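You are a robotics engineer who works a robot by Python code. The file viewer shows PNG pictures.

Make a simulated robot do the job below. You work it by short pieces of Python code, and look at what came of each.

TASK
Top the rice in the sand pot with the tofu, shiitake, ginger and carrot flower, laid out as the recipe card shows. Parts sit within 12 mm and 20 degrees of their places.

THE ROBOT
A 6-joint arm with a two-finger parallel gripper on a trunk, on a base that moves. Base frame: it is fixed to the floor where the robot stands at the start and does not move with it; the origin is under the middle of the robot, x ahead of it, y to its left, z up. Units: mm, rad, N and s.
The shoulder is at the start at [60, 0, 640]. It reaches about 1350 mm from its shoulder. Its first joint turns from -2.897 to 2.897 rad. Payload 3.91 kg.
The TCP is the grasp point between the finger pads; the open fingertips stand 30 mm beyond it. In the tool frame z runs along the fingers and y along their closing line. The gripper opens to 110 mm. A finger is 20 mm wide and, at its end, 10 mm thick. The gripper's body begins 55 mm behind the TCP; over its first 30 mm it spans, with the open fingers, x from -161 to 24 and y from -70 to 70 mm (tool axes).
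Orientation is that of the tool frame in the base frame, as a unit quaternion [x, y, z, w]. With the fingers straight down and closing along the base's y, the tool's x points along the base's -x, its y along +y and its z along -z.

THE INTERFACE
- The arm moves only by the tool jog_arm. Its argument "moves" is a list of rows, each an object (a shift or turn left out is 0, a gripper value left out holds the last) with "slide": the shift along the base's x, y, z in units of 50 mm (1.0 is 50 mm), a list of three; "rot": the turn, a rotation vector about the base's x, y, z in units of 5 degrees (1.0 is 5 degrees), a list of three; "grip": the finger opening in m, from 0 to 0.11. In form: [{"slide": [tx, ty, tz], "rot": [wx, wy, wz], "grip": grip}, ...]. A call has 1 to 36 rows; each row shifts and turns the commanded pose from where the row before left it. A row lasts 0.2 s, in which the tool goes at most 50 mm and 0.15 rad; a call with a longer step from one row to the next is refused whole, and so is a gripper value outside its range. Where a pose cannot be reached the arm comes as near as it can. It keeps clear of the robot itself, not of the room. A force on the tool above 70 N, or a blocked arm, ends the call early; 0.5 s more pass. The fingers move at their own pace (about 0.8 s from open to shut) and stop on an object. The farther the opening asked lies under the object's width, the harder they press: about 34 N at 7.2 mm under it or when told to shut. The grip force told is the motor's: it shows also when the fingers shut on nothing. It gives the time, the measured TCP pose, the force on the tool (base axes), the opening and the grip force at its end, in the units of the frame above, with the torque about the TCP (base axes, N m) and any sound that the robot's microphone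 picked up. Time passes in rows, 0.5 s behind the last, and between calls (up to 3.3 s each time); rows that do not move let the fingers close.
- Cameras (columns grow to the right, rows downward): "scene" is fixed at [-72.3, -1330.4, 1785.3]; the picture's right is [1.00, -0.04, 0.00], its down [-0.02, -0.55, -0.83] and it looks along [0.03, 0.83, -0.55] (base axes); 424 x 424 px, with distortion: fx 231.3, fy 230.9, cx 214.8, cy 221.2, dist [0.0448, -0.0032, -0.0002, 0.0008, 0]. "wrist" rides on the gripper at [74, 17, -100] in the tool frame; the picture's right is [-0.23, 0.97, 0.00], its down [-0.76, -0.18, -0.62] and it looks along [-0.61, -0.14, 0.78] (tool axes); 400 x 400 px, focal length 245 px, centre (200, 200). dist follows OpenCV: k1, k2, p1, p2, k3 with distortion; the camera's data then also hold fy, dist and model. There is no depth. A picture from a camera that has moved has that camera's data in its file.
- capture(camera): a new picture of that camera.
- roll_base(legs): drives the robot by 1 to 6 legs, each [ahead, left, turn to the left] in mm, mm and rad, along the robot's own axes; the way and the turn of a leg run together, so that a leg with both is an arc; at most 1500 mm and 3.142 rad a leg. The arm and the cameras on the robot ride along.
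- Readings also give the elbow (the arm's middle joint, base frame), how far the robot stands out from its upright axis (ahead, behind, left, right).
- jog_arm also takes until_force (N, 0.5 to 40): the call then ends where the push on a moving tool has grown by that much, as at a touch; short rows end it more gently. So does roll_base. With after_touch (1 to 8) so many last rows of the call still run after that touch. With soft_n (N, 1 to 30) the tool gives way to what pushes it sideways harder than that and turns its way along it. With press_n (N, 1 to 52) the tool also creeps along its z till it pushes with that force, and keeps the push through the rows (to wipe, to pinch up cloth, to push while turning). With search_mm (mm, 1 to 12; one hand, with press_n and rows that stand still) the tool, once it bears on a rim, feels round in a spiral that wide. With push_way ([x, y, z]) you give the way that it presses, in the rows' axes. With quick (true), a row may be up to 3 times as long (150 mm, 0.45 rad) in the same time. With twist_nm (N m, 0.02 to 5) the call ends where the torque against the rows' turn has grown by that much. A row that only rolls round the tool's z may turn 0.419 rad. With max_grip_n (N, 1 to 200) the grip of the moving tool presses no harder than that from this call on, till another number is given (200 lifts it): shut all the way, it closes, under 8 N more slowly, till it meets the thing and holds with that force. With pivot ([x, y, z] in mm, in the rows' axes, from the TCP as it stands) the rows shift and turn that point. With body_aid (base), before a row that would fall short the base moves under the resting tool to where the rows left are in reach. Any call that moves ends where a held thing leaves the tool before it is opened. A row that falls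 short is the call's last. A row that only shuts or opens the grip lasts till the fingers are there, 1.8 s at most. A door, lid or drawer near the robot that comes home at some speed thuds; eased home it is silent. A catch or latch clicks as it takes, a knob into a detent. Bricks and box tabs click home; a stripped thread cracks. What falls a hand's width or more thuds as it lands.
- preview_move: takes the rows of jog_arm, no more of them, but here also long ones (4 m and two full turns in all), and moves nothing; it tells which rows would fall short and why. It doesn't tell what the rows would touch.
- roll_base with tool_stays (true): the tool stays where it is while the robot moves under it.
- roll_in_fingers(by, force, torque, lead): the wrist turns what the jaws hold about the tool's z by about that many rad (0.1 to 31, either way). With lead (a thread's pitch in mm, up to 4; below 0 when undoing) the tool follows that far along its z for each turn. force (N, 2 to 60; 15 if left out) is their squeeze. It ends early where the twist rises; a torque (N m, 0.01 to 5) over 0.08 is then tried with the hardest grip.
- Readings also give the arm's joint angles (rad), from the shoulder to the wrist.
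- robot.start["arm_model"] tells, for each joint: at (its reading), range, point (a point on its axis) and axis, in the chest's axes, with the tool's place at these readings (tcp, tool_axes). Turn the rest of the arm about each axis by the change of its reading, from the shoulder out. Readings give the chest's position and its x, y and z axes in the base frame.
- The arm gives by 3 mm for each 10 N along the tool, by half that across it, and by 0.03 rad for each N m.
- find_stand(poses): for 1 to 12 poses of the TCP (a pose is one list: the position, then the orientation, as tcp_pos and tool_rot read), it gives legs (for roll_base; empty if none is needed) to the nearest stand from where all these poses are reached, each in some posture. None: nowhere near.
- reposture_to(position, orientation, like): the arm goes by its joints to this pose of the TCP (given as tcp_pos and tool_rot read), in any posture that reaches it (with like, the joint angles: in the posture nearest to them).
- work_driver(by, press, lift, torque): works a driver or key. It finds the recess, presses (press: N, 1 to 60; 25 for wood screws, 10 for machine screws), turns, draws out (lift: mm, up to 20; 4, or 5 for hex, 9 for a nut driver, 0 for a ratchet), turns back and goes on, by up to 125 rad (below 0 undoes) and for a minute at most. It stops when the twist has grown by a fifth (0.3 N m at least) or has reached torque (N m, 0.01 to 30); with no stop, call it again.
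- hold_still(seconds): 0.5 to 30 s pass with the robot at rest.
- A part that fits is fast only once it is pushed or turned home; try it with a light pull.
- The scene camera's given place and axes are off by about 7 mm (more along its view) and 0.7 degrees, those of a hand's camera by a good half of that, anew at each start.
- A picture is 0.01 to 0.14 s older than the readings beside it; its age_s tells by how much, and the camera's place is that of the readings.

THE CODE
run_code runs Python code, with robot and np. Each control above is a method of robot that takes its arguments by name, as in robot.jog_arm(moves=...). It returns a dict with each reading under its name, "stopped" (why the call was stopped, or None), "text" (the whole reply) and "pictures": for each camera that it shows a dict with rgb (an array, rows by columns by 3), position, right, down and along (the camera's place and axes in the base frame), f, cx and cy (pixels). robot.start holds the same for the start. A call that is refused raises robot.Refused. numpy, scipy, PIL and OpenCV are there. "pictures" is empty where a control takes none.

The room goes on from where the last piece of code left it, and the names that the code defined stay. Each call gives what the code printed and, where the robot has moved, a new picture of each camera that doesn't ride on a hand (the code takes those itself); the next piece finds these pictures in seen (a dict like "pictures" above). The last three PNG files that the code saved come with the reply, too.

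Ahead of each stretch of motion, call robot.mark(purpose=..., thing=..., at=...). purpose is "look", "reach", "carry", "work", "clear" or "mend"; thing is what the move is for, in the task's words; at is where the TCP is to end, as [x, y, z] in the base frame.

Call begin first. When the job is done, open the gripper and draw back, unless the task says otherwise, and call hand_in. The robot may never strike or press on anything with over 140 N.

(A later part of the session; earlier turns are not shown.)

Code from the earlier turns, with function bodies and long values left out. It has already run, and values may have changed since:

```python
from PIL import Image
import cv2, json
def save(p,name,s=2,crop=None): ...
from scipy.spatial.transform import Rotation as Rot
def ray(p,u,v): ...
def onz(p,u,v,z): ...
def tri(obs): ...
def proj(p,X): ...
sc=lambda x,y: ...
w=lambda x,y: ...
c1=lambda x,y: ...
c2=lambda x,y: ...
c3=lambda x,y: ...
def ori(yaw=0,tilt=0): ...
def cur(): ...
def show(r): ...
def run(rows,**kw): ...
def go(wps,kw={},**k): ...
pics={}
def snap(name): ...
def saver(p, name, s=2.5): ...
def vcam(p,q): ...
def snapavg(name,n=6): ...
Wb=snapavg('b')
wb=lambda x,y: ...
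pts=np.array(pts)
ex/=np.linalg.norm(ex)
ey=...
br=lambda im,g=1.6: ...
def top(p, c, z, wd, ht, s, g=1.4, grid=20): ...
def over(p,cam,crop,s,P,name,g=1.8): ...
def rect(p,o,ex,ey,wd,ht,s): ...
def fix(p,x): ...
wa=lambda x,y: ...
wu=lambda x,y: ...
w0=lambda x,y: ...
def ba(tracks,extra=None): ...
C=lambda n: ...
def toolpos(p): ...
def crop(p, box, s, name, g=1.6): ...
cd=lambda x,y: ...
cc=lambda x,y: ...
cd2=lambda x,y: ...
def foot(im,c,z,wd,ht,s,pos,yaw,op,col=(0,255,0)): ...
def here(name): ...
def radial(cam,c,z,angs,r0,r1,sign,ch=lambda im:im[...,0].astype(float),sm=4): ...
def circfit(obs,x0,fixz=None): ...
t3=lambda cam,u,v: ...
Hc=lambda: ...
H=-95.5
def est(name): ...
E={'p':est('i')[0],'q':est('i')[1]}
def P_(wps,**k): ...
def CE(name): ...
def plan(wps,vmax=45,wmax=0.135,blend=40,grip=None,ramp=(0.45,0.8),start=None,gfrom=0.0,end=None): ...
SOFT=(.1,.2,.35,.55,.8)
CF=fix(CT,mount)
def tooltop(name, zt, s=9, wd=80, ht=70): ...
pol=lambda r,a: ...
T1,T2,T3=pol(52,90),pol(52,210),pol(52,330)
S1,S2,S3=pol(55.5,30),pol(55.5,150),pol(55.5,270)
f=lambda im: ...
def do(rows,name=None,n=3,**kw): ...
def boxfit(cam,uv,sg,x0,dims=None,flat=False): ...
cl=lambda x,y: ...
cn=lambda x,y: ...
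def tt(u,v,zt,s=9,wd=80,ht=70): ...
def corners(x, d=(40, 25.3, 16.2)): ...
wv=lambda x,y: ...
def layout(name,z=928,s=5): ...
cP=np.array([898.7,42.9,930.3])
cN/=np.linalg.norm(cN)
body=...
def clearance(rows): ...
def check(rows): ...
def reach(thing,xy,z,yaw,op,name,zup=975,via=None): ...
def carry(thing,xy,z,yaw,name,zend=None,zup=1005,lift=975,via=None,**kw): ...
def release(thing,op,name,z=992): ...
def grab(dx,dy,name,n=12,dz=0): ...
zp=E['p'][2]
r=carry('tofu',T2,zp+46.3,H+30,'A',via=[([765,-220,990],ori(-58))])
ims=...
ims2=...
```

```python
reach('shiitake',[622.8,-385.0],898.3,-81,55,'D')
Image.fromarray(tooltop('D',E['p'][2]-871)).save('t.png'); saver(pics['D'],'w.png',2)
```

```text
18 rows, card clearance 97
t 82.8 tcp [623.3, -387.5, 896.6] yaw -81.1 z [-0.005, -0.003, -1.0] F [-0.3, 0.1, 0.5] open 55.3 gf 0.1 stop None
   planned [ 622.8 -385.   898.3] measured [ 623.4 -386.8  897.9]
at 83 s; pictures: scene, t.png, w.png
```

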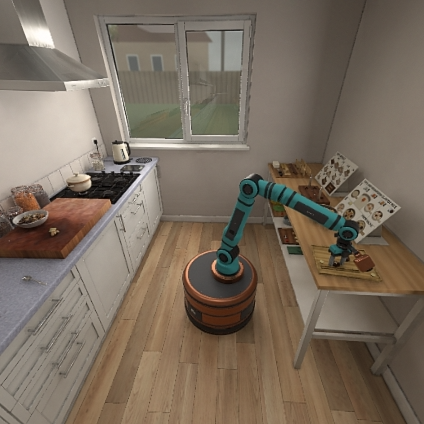

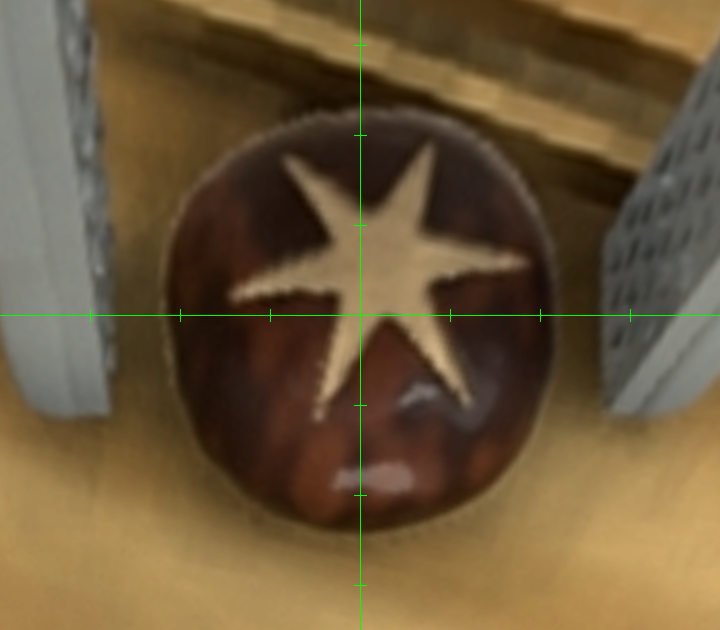

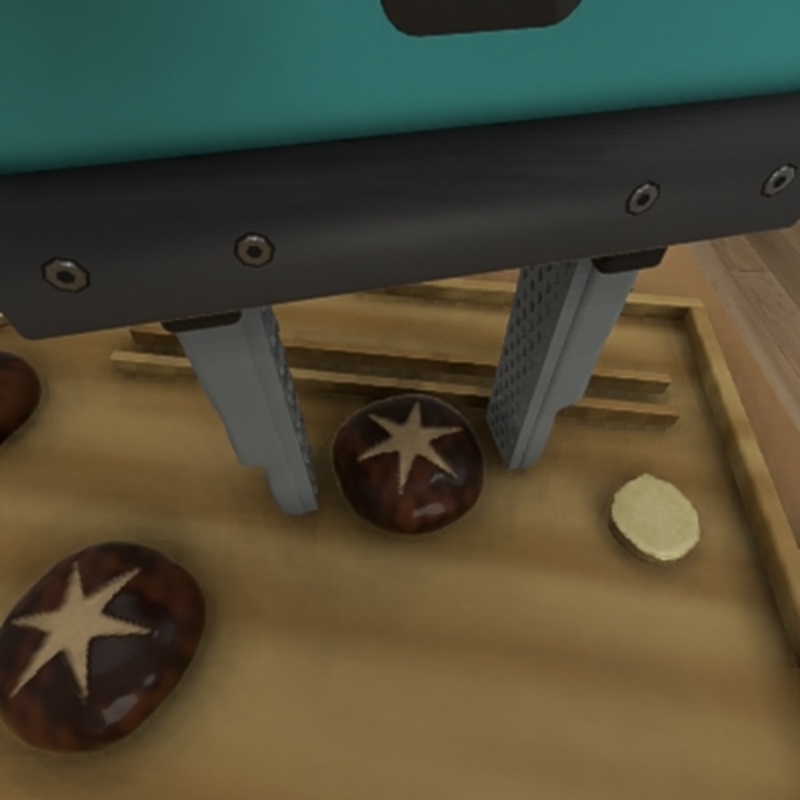

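```python
r=grab(0,0,'F'); zp=E['p'][2]
def star(name,zt=17):
    cam=dict(CF); cam['rgb']=pics[name]['rgb']; s=8
    im=rect(cam,[0,0,zt],np.array([0,-1.,0]),np.array([1.,0,0]),40,40,s).astype(float)
    v,u=np.mgrid[:40*s,:40*s]; x=(v+.5)/s-20; y=-((u+.5)/s-20)
    g=im[...,1]; core=g[(np.hypot(x,y)<6)]; th=.7*np.percentile(core,80)
    m=((g>th)&(im[...,0]>im[...,2]*1.25)&(np.hypot(x,y)<17)).astype(np.uint8)
    n,lab,st_,cen=cv2.connectedComponentsWithStats(m); k=1+np.argmax(st_[1:,4]); m=lab==k
    dt=cv2.distanceTransform(m.astype(np.uint8),cv2.DIST_L2,5); mm=dt>.8*dt.max(); cx,cy=x[mm].mean(),y[mm].mean()
    # angle seen from above, from the closing axis (counter-clockwise)
    a=np.arctan2(x[m]-cx,y[m]-cy); rr=np.hypot(x[m]-cx,y[m]-cy)
    ang=np.degrees(np.angle(np.sum(rr**2*np.exp(6j*a))))/6
    print('star centre in tool',round(cx,1),round(cy,1),'ray off the closing axis',round(ang,1)); return np.array([cx,cy]),ang
sc_,sa=star('F')
Image.fromarray(tooltop('F',17)).save('t.png')
```

```text
t 84.3 tcp [623.1, -387.1, 896.6] yaw -81.0 z [-0.002, 0.001, -1.0] F [0.2, 0.2, 0.1] open 42.1 gf 10.3 stop None
   planned [ 623.1 -385.9  898.1] measured [ 623.4 -386.4  897.9]
star centre in tool 0.5 -0.6 ray off the closing axis 6.7
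at 84 s; pictures: scene, t.png
```

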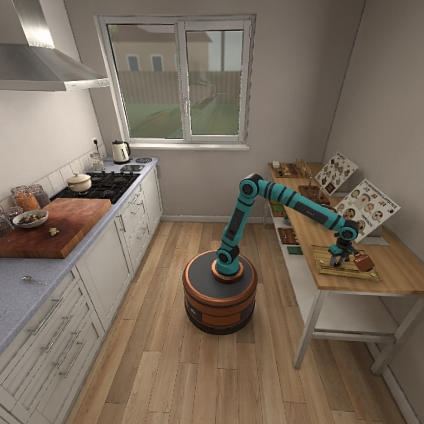

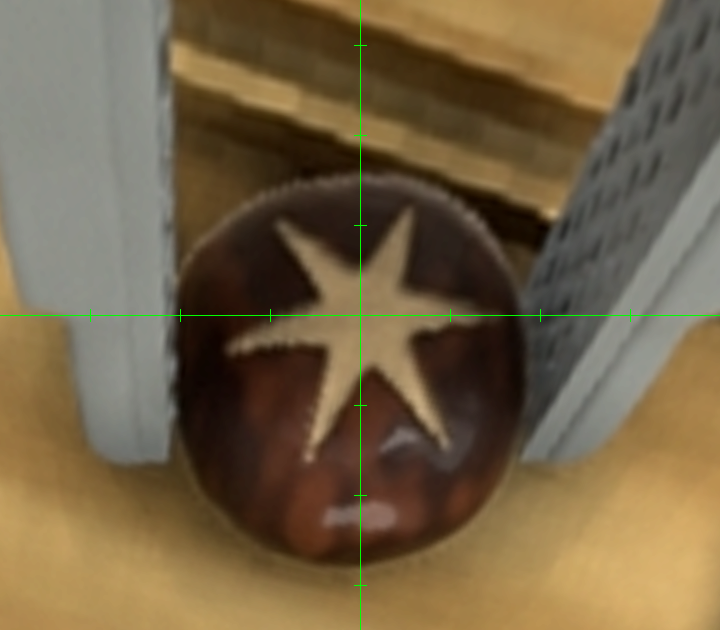

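```python
r=carry('shiitake',S1,zp+46.6,H+30-5,'G')
Image.fromarray(tooltop('G',17)).save('t.png'); Image.fromarray(layout('G',928)).save('t3.png')
```

```text
20 rows, card clearance 34
t 89.4 tcp [766.5, 45.8, 944.4] yaw -70.9 z [-0.001, -0.002, -1.0] F [0.8, 0.0, 0.4] open 42.1 gf 10.0 stop None
   planned [766.2  44.7 944.6] measured [766.4  45.9 944.7]
at 89 s; pictures: scene, t.png, t3.png
```

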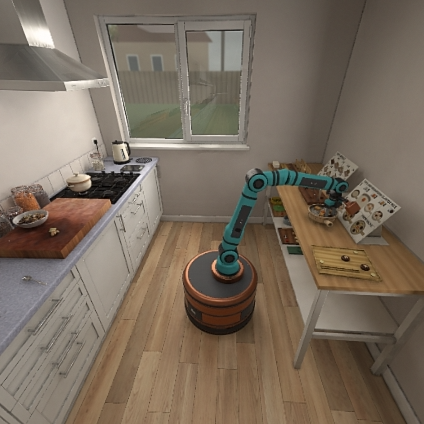

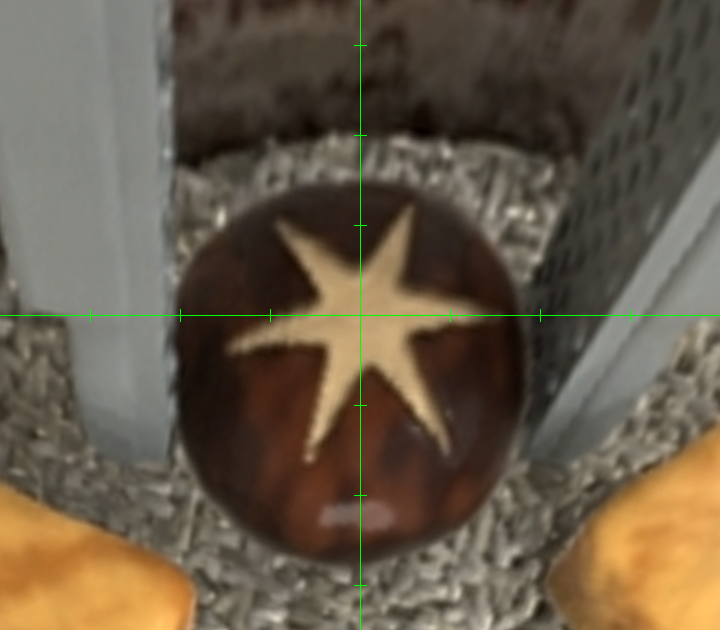

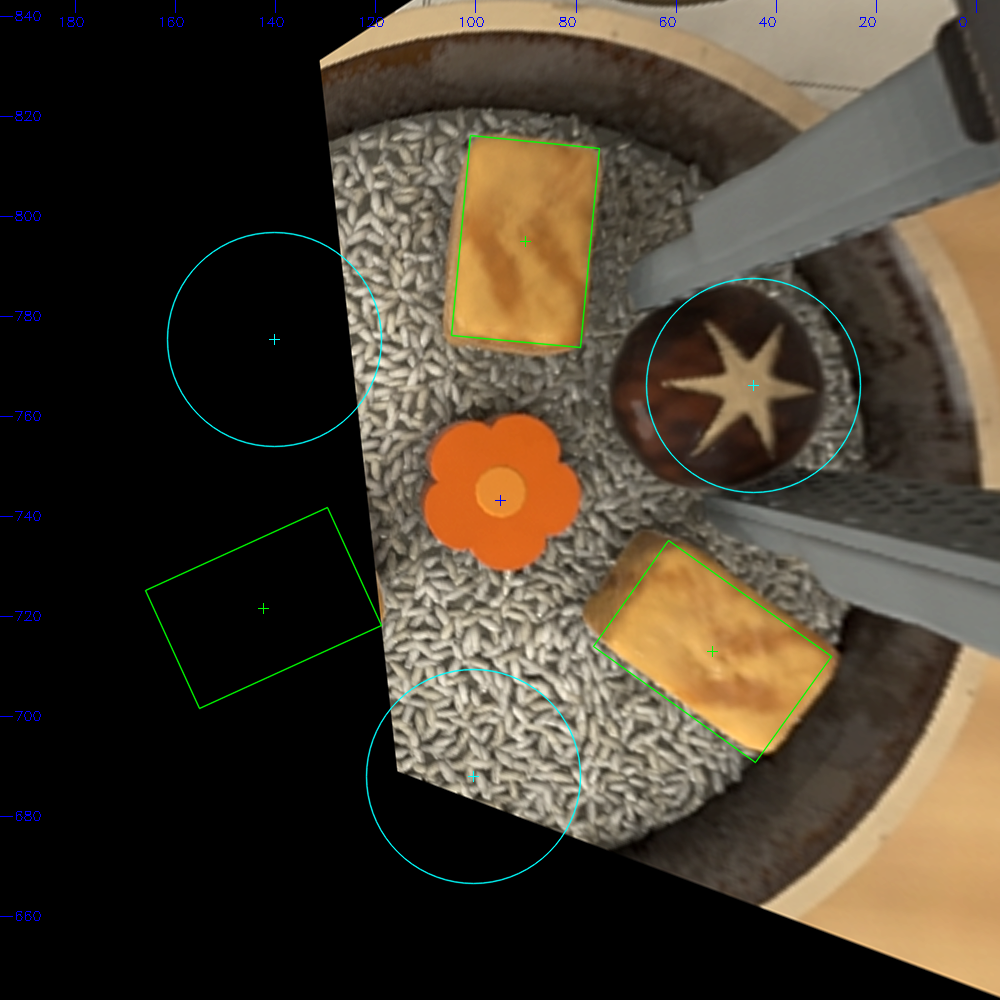

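```python
s2=tri([(CE('D'),400-79/2,400-626/2),(CE('y'),*proj(CE('y'),[699.9,-343,881])[0])]); print(s2)
release('shiitake',48,'H')
Image.fromarray(layout('H',928)).save('t3.png')
reach('shiitake',[699.3,-342.8],898.3,-97.7,55,'I')
star('I'); Image.fromarray(tooltop('I',E['p'][2]-871)).save('t.png')
```

```text
(array([ 699.3, -343.1,  878.8]), [0.8, 0.8])
t 91.2 tcp [766.3, 45.2, 992.6] yaw -70.9 z [-0.001, -0.002, -1.0] F [-0.7, -0.3, 1.1] open 48.1 gf 0.2 stop None
   planned [766.3  45.3 992. ] measured [766.4  45.2 993. ]
14 rows, card clearance 59
t 95.1 tcp [699.4, -343.3, 896.4] yaw -97.4 z [-0.001, 0.004, -1.0] F [-0.3, -0.9, -0.6] open 54.8 gf 0.1 stop None
   planned [ 699.3 -342.8  898.3] measured [ 699.6 -342.7  897. ]
star centre in tool -1.9 -1.2 ray off the closing axis -0.8
at 95 s; pictures: scene, t3.png, t.png
```

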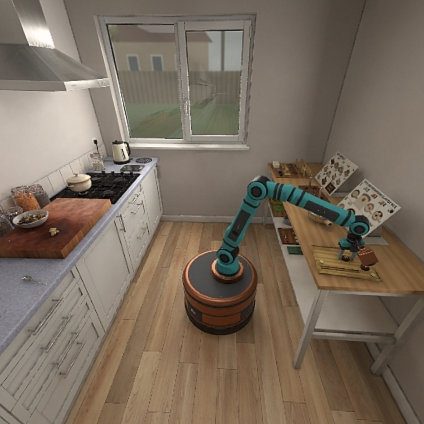

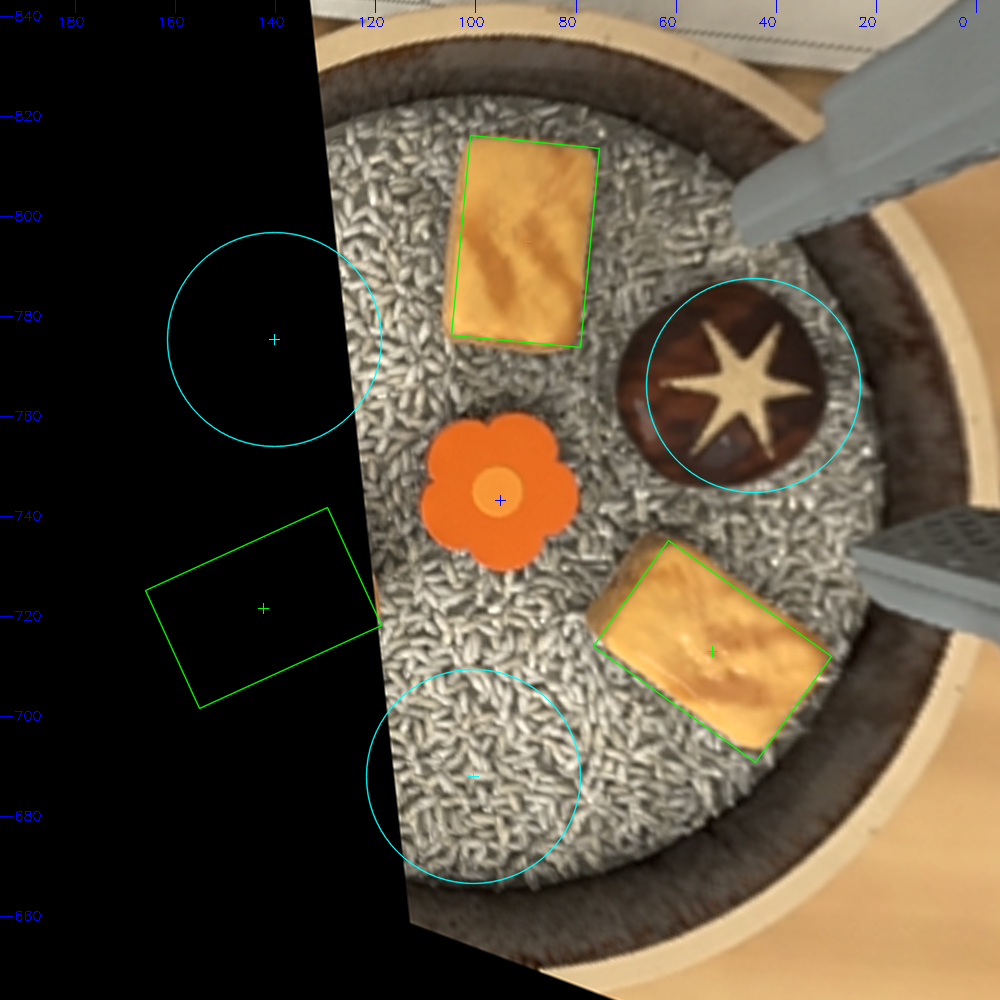

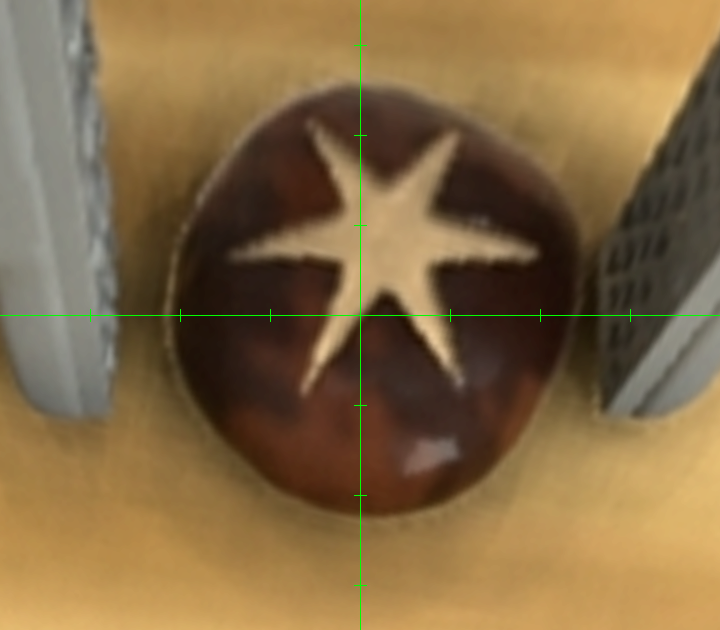

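```python
r=grab(0,0,'J'); zp=E['p'][2]
assert 39<r['opening']<47
sc_,sa=star('J'); assert abs(sa)<12 and np.abs(sc_).max()<5
yaw=H-30-np.clip(sa,-5,5); off=ori(yaw).apply([sc_[0]*.7,0,0])[:2]
r=carry('shiitake',S2-off,zp+46.6,yaw,'K')
Image.fromarray(np.hstack([tooltop('J',17),tooltop('K',17)])).save('t.png'); Image.fromarray(layout('K',927)).save('t3.png')
```

```text
t 96.6 tcp [699.3, -343.2, 896.5] yaw -97.4 z [0.002, 0.001, -1.0] F [-1.3, -0.1, 0.6] open 42.0 gf 10.1 stop None
   planned [ 699.4 -342.8  897.6] measured [ 699.5 -342.7  897.1]
star centre in tool -1.5 -0.5 ray off the closing axis -0.9
21 rows, card clearance 86
t 102.1 tcp [776.0, 141.4, 944.5] yaw -124.6 z [-0.004, -0.005, -1.0] F [0.8, -0.7, -0.8] open 42.0 gf 10.3 stop None
   planned [776.  141.3 944. ] measured [776.5 140.9 944.9]
at 102 s; pictures: scene, t.png, t3.png
```

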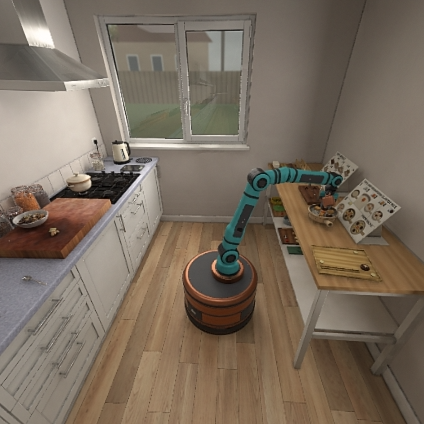

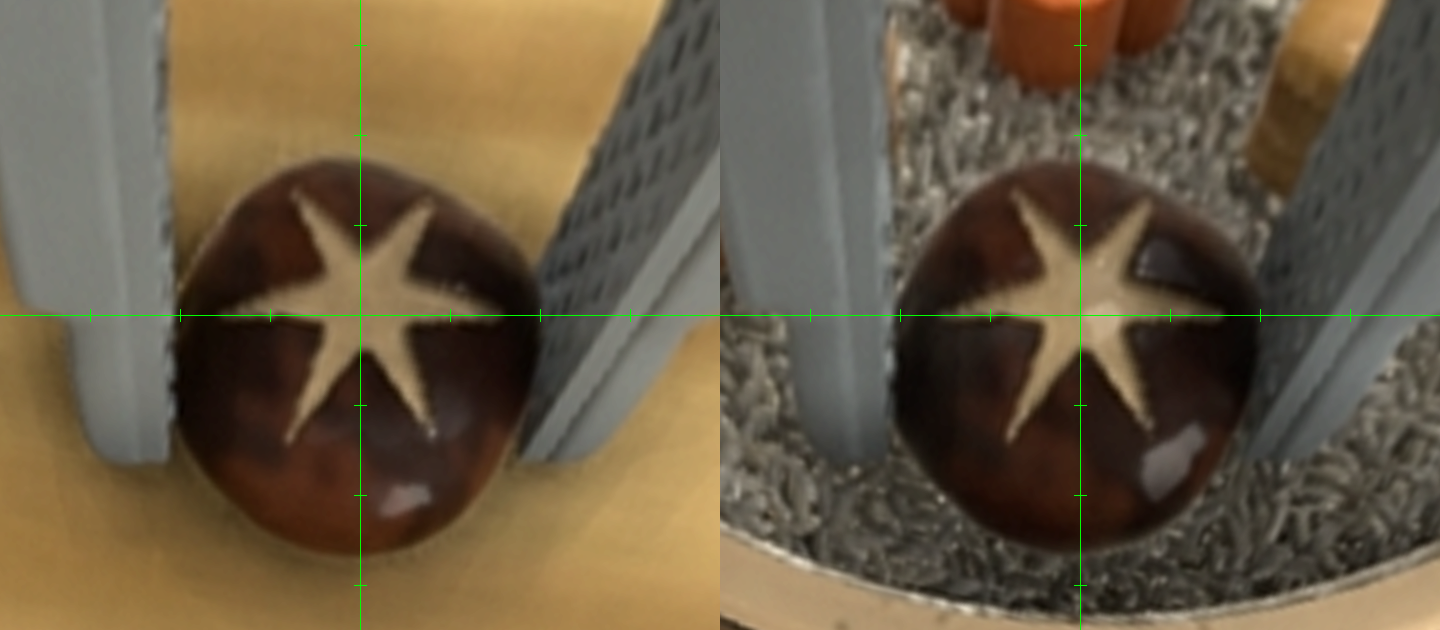

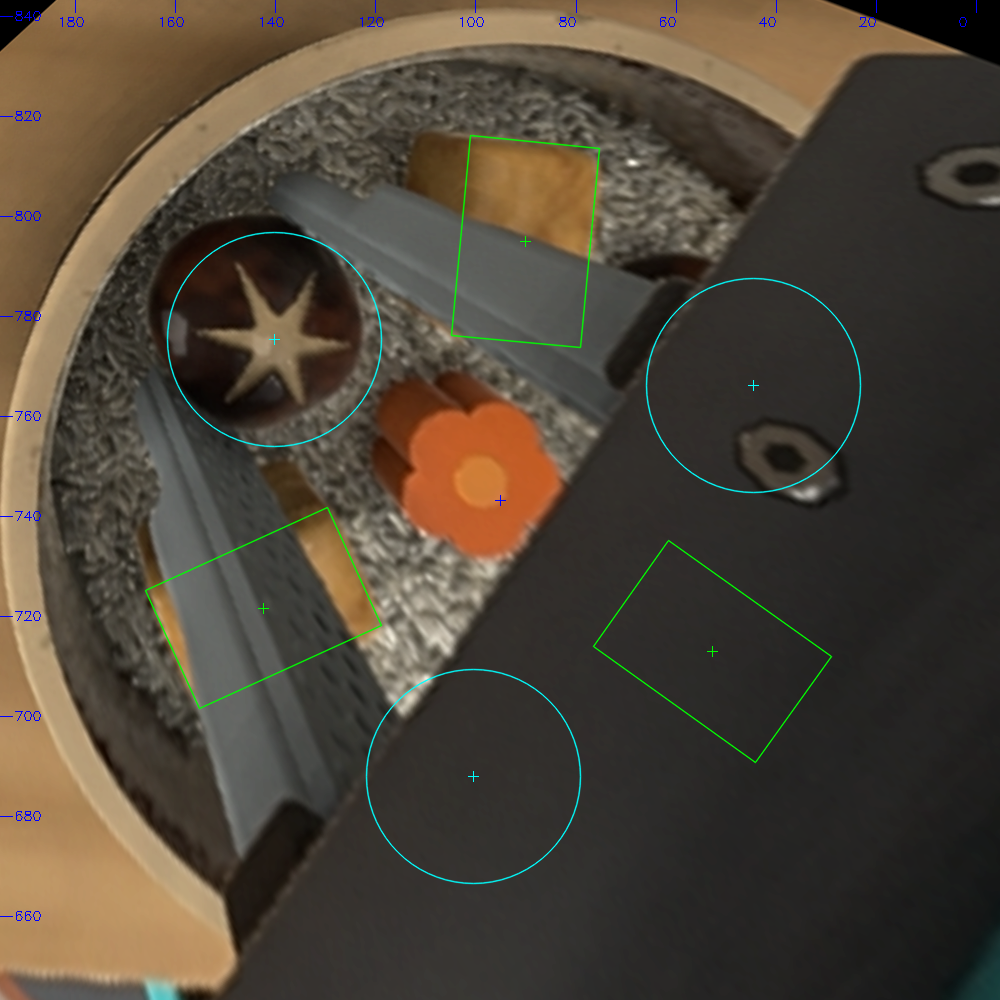

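```python
release('shiitake',48,'L')
Image.fromarray(layout('L',927)).save('t3.png')
reach('shiitake',[765.0,-415.0],898.5,-41.3,55,'M')
star('M'); Image.fromarray(tooltop('M',E['p'][2]-871)).save('t.png'); saver(pics['M'],'w.png',2)
```

```text
t 104.0 tcp [775.7, 142.1, 990.1] yaw -124.6 z [0.0, -0.004, -1.0] F [-0.1, 0.7, 0.7] open 48.4 gf 0.1 stop None
   planned [776.2 141.1 992. ] measured [776.  142.5 990.5]
18 rows, card clearance 65
t 108.6 tcp [764.4, -416.5, 897.0] yaw -41.3 z [-0.003, -0.003, -1.0] F [-0.4, -0.3, -0.8] open 55.3 gf 0.0 stop None
   planned [ 765.  -415.   898.5] measured [ 764.5 -416.2  897.9]
star centre in tool -1.0 0.1 ray off the closing axis -0.9
at 109 s; pictures: scene, t3.png, t.png, w.png
```

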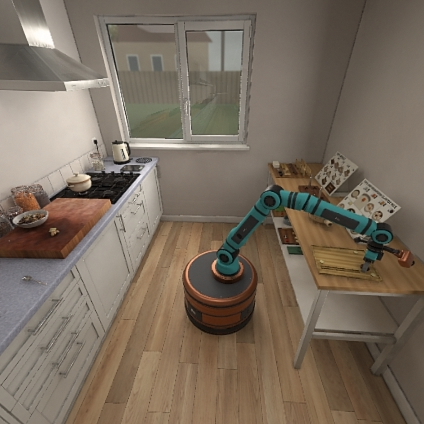

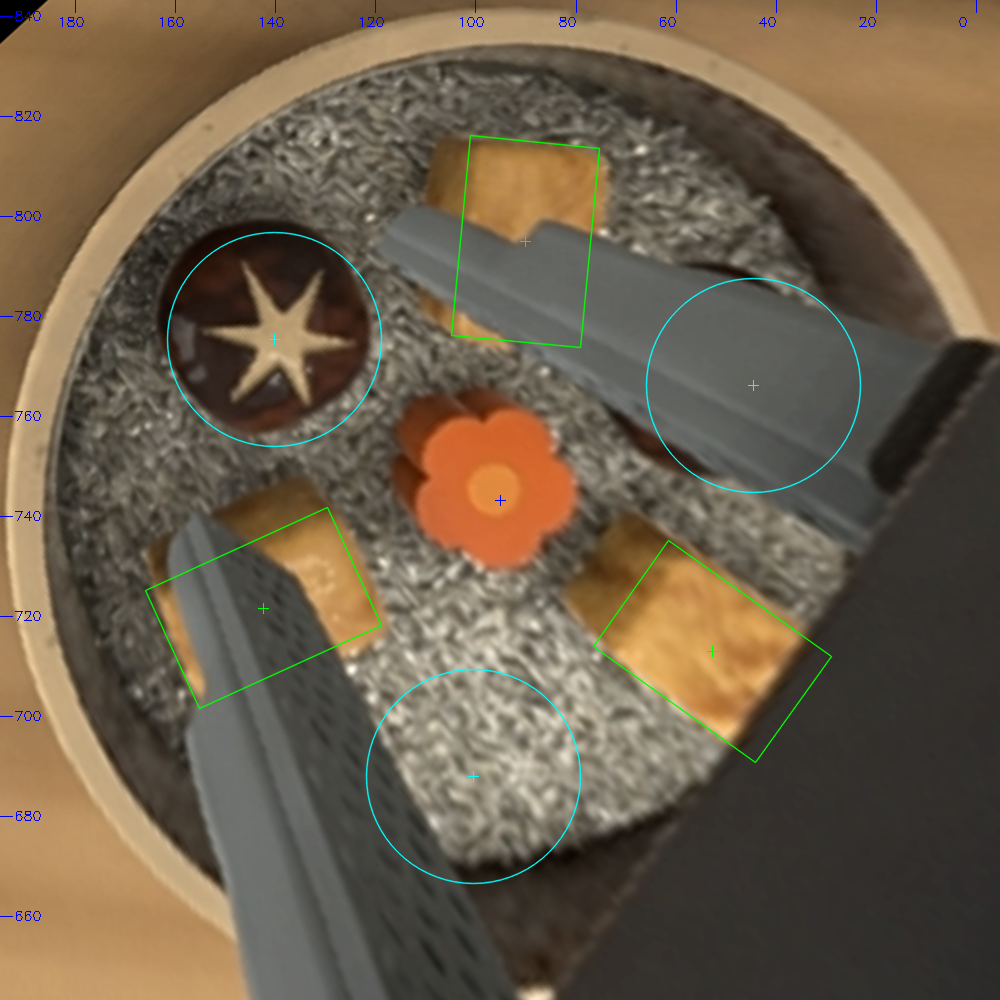

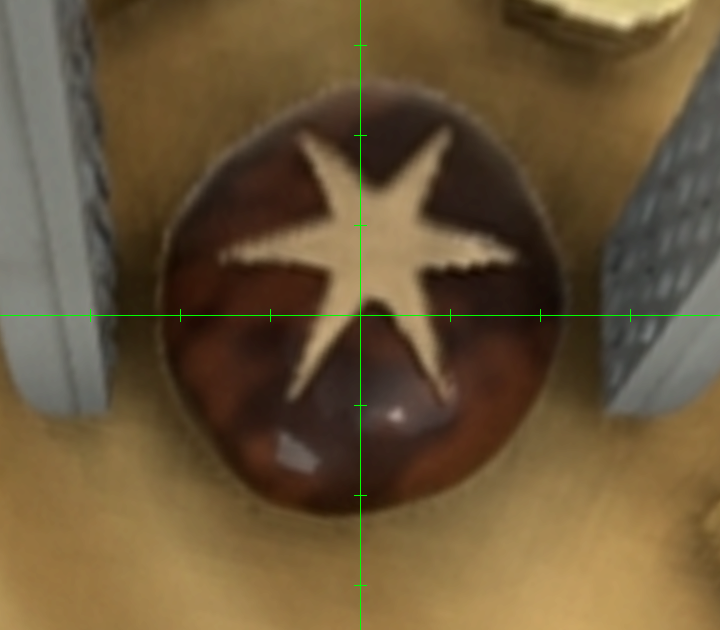

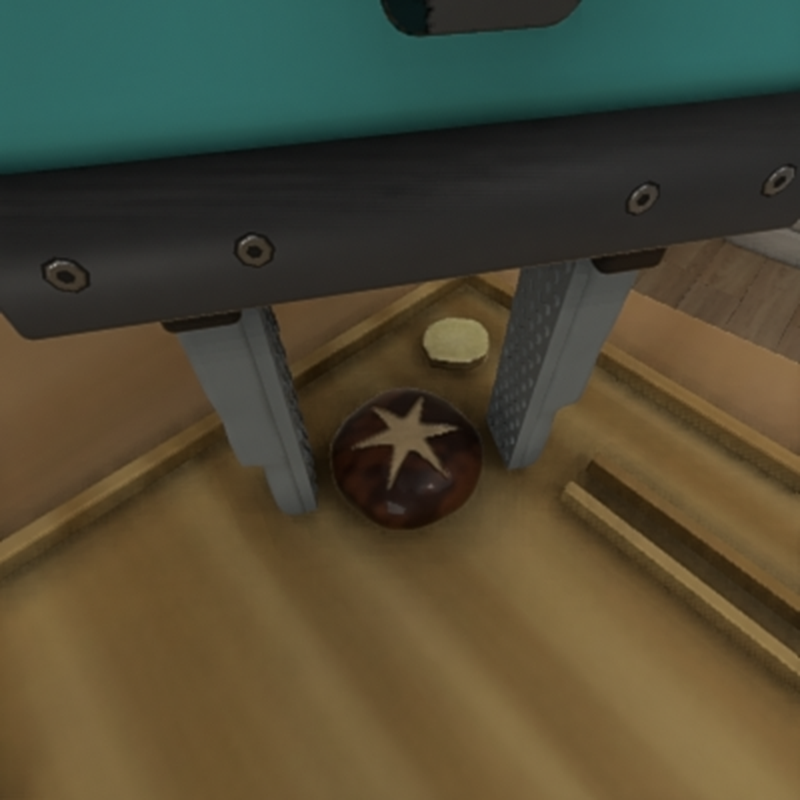

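```python
r=grab(0,0,'N'); zp=E['p'][2]
assert 39<r['opening']<47
sc_,sa=star('N'); assert abs(sa)<12 and np.abs(sc_).max()<5
yaw=H+90-np.clip(sa,-5,5); off=ori(yaw).apply([sc_[0]*.7,0,0])[:2]
r=carry('shiitake',S3-off,zp+46.4,yaw,'O',via=[([705,-200,992],ori(-30))])
Image.fromarray(np.hstack([tooltop('N',17),tooltop('O',17)])).save('t.png'); Image.fromarray(layout('O',927)).save('t3.png')
```

```text
t 110.1 tcp [765.3, -413.8, 897.0] yaw -41.2 z [0.0, 0.0, -1.0] F [1.8, 0.1, -0.3] open 42.3 gf 10.1 stop None
   planned [ 764.7 -415.6  898.2] measured [ 764.8 -413.8  897.2]
star centre in tool -2.1 -0.5 ray off the closing axis -0.9
22 rows, card clearance 45
t 115.7 tcp [685.3, 100.1, 944.6] yaw -4.9 z [-0.004, 0.0, -1.0] F [0.1, 0.4, -0.4] open 42.3 gf 10.1 stop None
   planned [686.5 100.6 944.1] measured [686.  100.  945.5]
at 116 s; pictures: scene, t.png, t3.png
```

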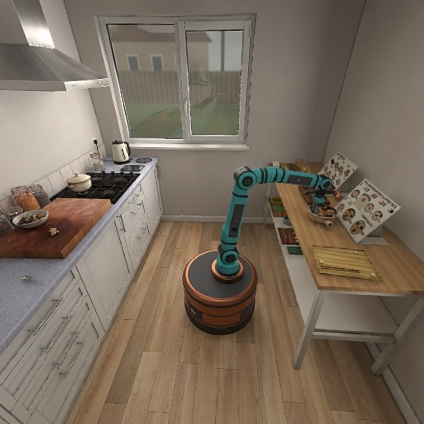

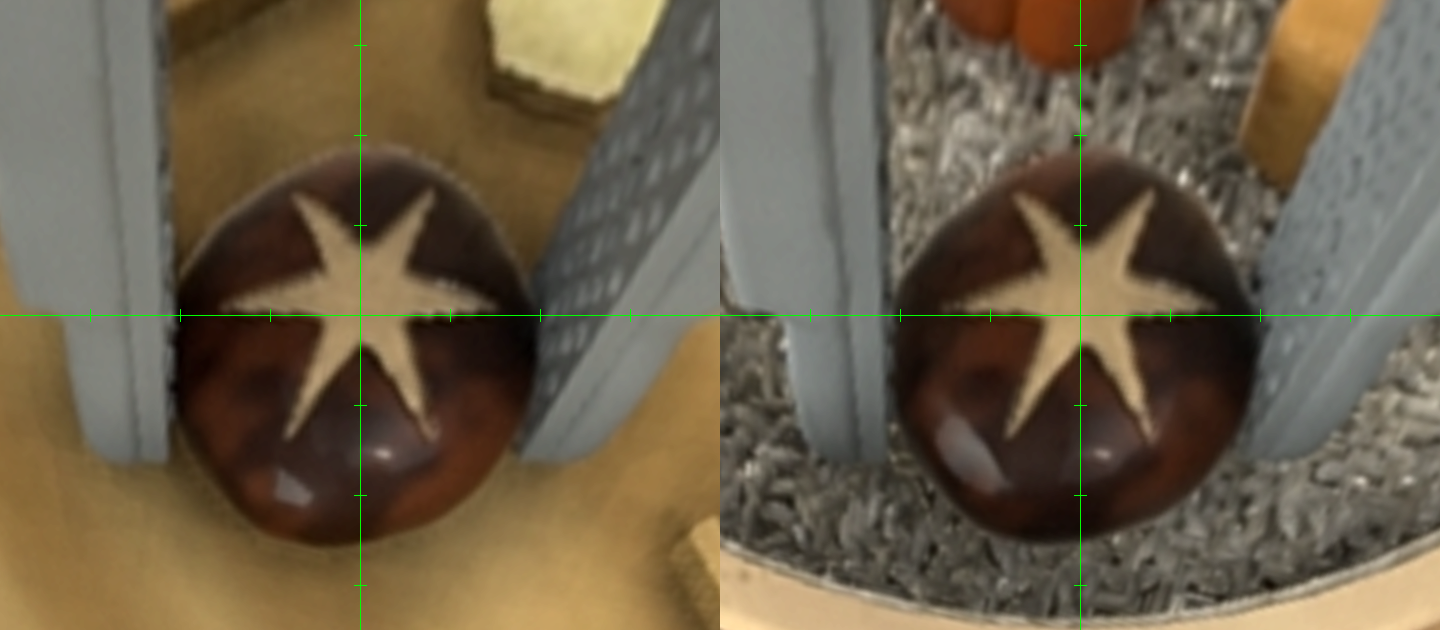

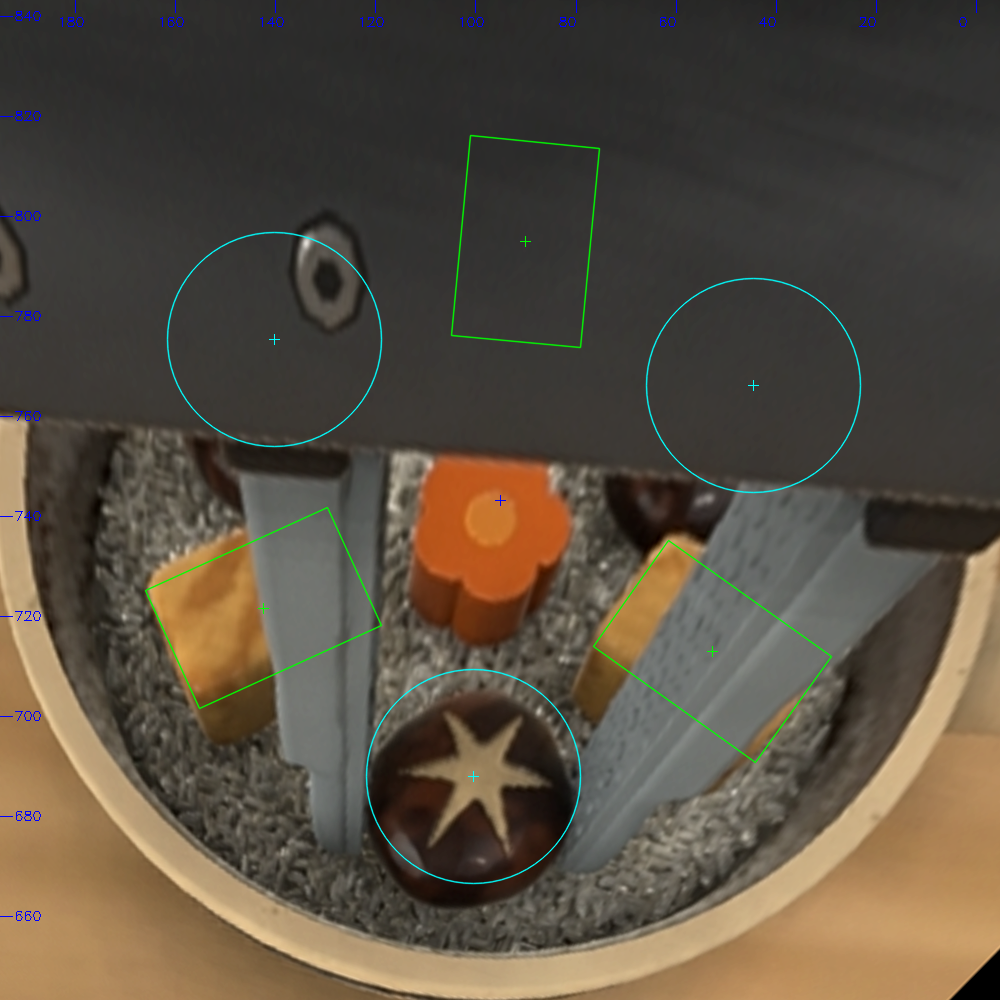

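```python
release('shiitake',48,'P')
Image.fromarray(layout('P',927)).save('t3.png')
G={'G1':((557,-363),['D','e']),'G2':((783,-292),['y','z']),'G3':((778,-463),['M','y'])}
ims=[[top(CE(n) if 'E' in pics[n] else C(n),c,870,44,44,10,g=1.2,grid=10) for c,ns in G.values() for n in [ns[k]]] for k in (0,1)]
Image.fromarray(np.vstack([np.hstack(r_) for r_ in ims])).save('t.png')
cc0=pts[0]+ex*10
cen=[cc0+ex*(u/7-85)+ey*(v/7-70) for u,v in((517,300),(357,586),(684,586))]
Image.fromarray(np.hstack([br(rect(Wb,c_,ex,ey,26,26,17),1.7) for c_ in cen])).save('card2.png')
```

```text
t 117.5 tcp [683.9, 100.2, 989.9] yaw -4.6 z [0.0, 0.0, -1.0] F [-0.4, 0.2, 0.3] open 48.1 gf 0.1 stop None
   planned [686.3 100.3 992. ] measured [683.6 100.6 990.5]
at 117 s; pictures: scene, t3.png, t.png, card2.png
```

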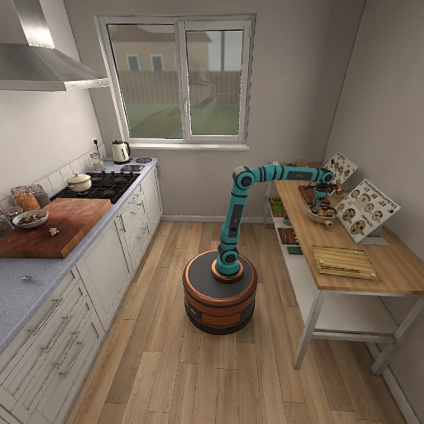

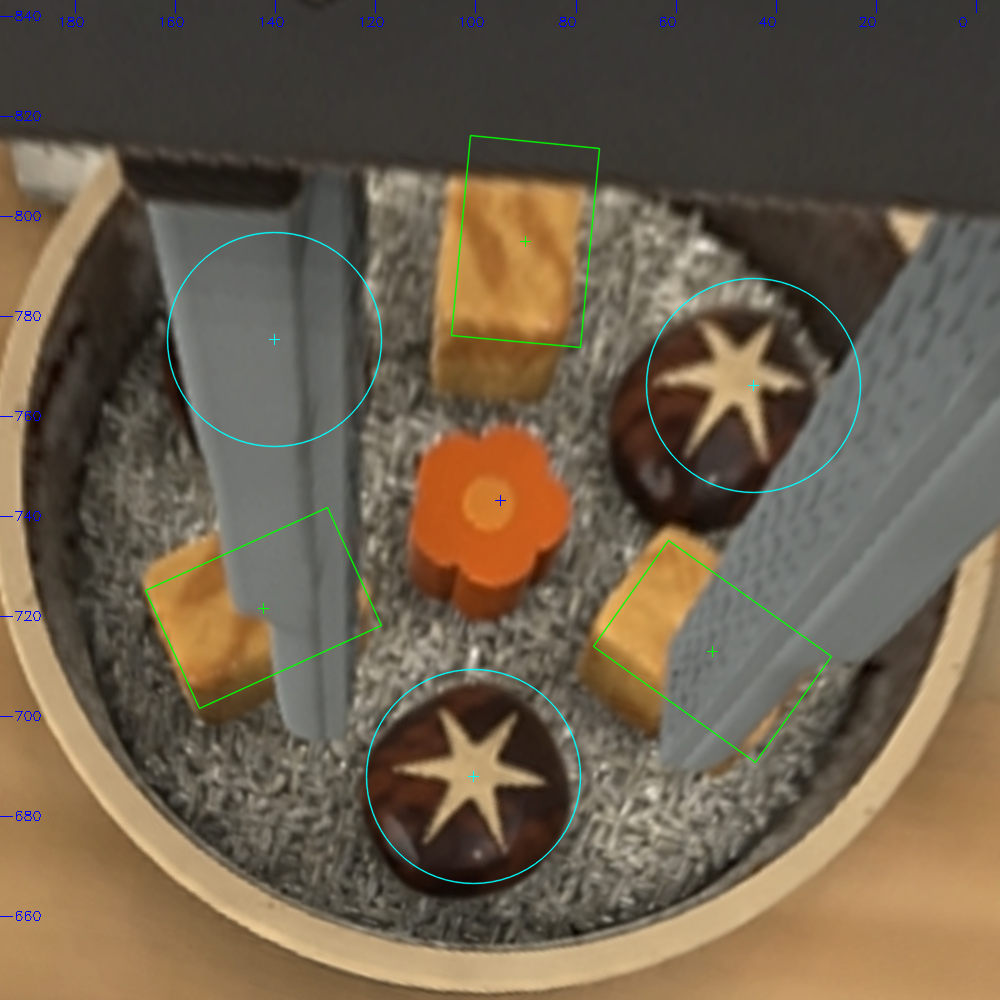

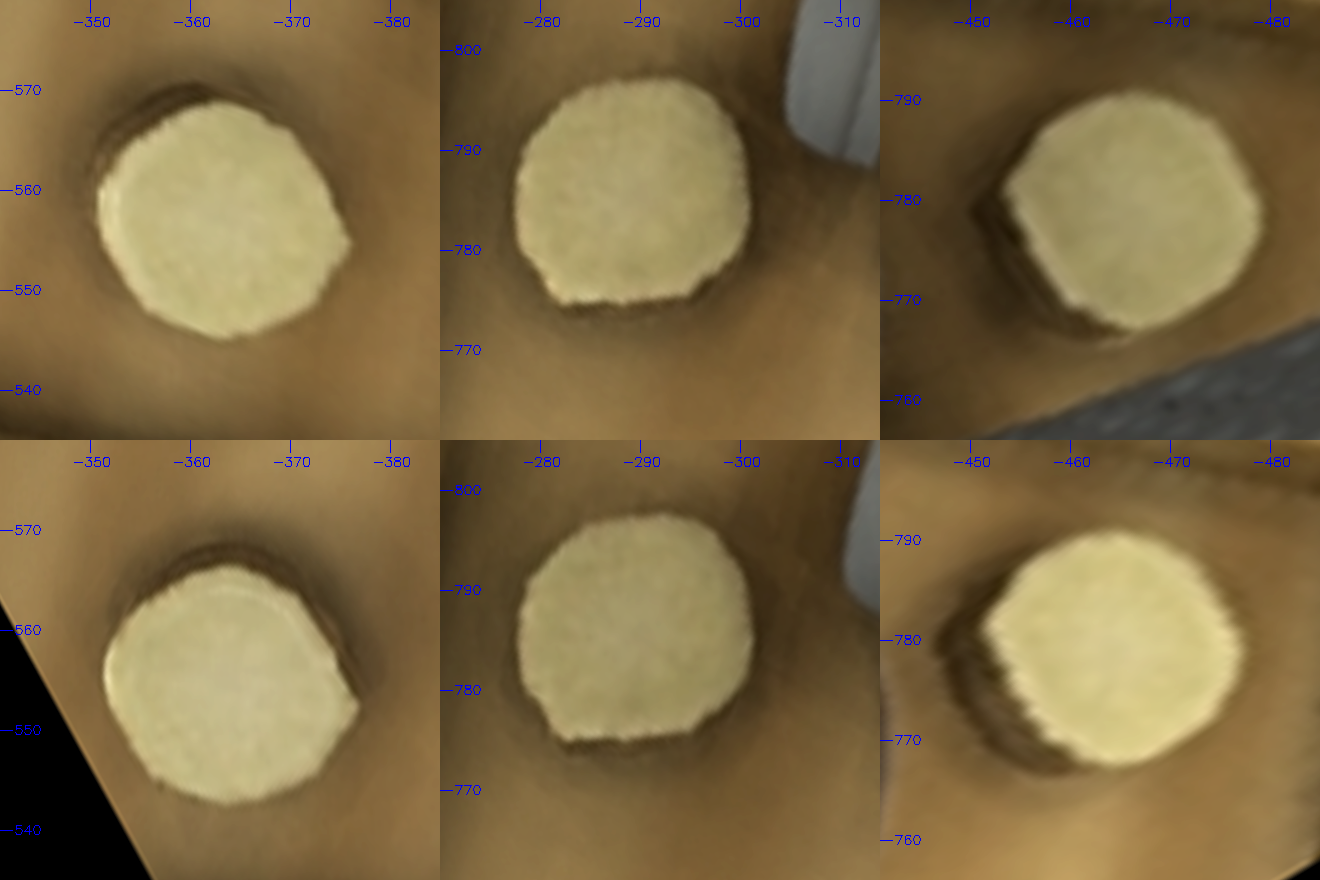

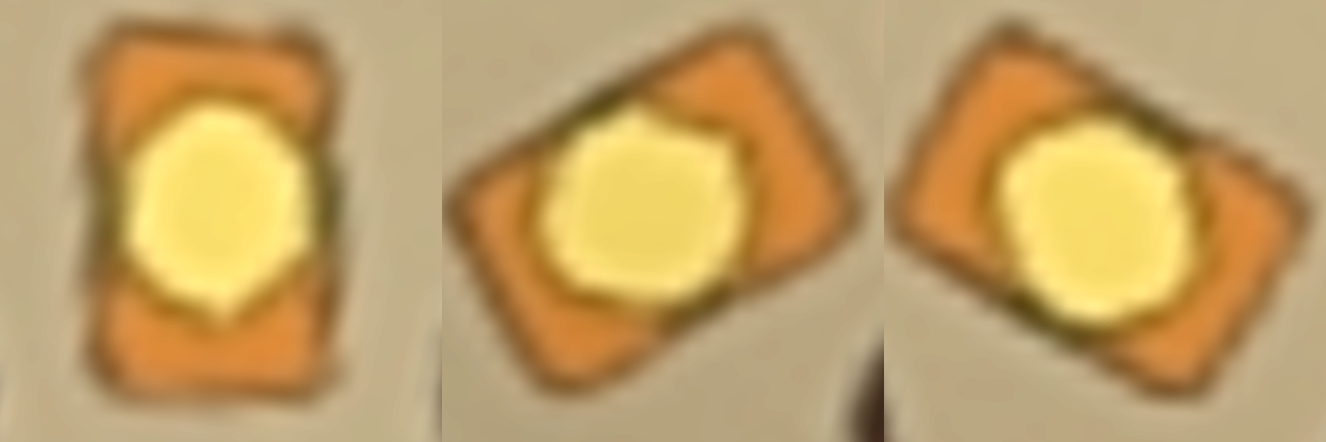

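```python
def fv(n,c,yaw,op,z=871):
    return foot(top(CE(n),c,z,80,80,6,g=1.3,grid=10),c,z,80,80,6,c,yaw,op)
g1,g2,g3=(557.3,-363.5),(785.7,-289.4),(779,-465.3)
Image.fromarray(np.vstack([np.hstack([fv('D',g1,-110,33),fv('y',g2,-101,34),fv('y',g3,-20,30)]),np.hstack([fv('m2',g1,-110,33),fv('z',g2,-101,34),fv('m2',g3,-20,30)])])).save('t.png')
Image.fromarray(fv('M',g3,-20,30)).save('t2.png')
def blob(n,c,z=870):
    im=rect(CE(n),[c[0],c[1],z],np.array([0,-1.,0]),np.array([-1.,0,0]),40,40,8).astype(float)
    sc=im[...,1]+im[...,2]-im[...,0]; th=(np.median(sc[140:180,140:180])+np.percentile(sc,30))/2
    k,lab=cv2.connectedComponents((sc>th).astype(np.uint8)); m=lab==lab[160,160]; v,u=np.nonzero(m)
    P=np.array([c[0]+20-(v.mean()+.5)/8,c[1]+20-(u.mean()+.5)/8,z]); return proj(CE(n),P)[0],P
for c,ns in((g1,['D','F','q']),(g2,['y','z']),(g3,['M','N','y','z'])):
    for n in ns:
        try: print(n,blob(n,c)[1])
        except Exception as e: print(n,e)
```

```text
D [ 556.7 -363.   870. ]
F [ 557.1 -363.5  870. ]
q [ 556.9 -364.2  870. ]
y [ 785.6 -289.   870. ]
z [ 786.  -289.3  870. ]
M [ 779.  -466.7  870. ]
N [ 772.6 -468.7  870. ]
y [ 779.3 -464.6  870. ]
z [ 779.7 -464.7  870. ]
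at 117 s; pictures: t.png, t2.png
```

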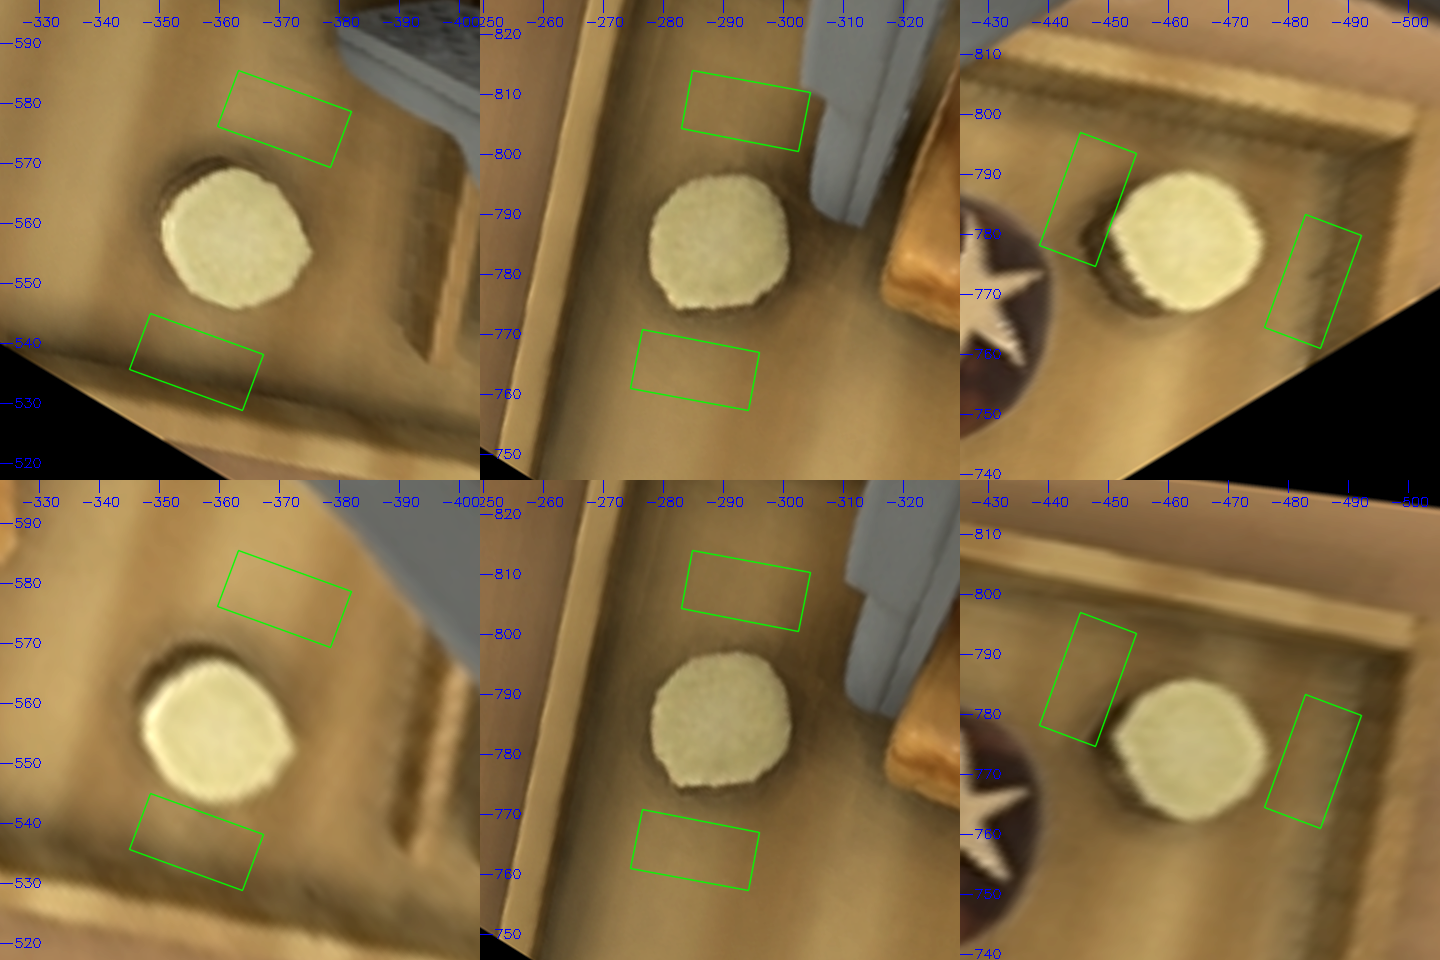

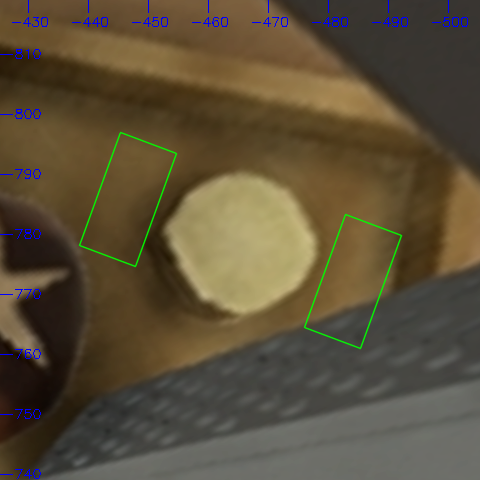

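```python
reach('ginger',[779.2,-465.2],902,-15,34,'Q',via=[([705,-200,992],ori(-15))])
def ginger_in_tool(name,zt):
    cam=dict(CF); cam['rgb']=pics[name]['rgb']; s=8
    im=rect(cam,[0,0,zt],np.array([0,-1.,0]),np.array([1.,0,0]),44,44,s).astype(float)
    v,u=np.mgrid[:44*s,:44*s]; x=(v+.5)/s-22; y=-((u+.5)/s-22)
    g=im[...,1]; core=np.median(g[np.hypot(x,y)<5])
    m=((g>.78*core)&(im[...,1]>.88*im[...,0])&(im[...,2]<.8*im[...,1])).astype(np.uint8)
    m=cv2.morphologyEx(m,cv2.MORPH_OPEN,np.ones((5,5),np.uint8))
    k,lab=cv2.connectedComponents(m); m=lab==lab[22*s,22*s]
    c=np.array([x[m].mean(),y[m].mean()]); print('ginger in tool',c,'dia',round(2*np.sqrt(m.sum()/np.pi)/s,1)); return c
gc=ginger_in_tool('Q',E['p'][2]-870)
Image.fromarray(tooltop('Q',E['p'][2]-870)).save('t.png'); saver(pics['Q'],'w.png',2)
```

```text
18 rows, card clearance 34
t 122.6 tcp [780.6, -467.3, 901.9] yaw -15.1 z [-0.001, 0.004, -1.0] F [0.6, -1.3, -0.4] open 33.7 gf 0.0 stop None
   planned [ 779.2 -465.2  902. ] measured [ 780.2 -466.8  902.9]
ginger in tool [ 1.9 -0.8] dia 22.0
at 123 s; pictures: scene, t.png, w.png
```

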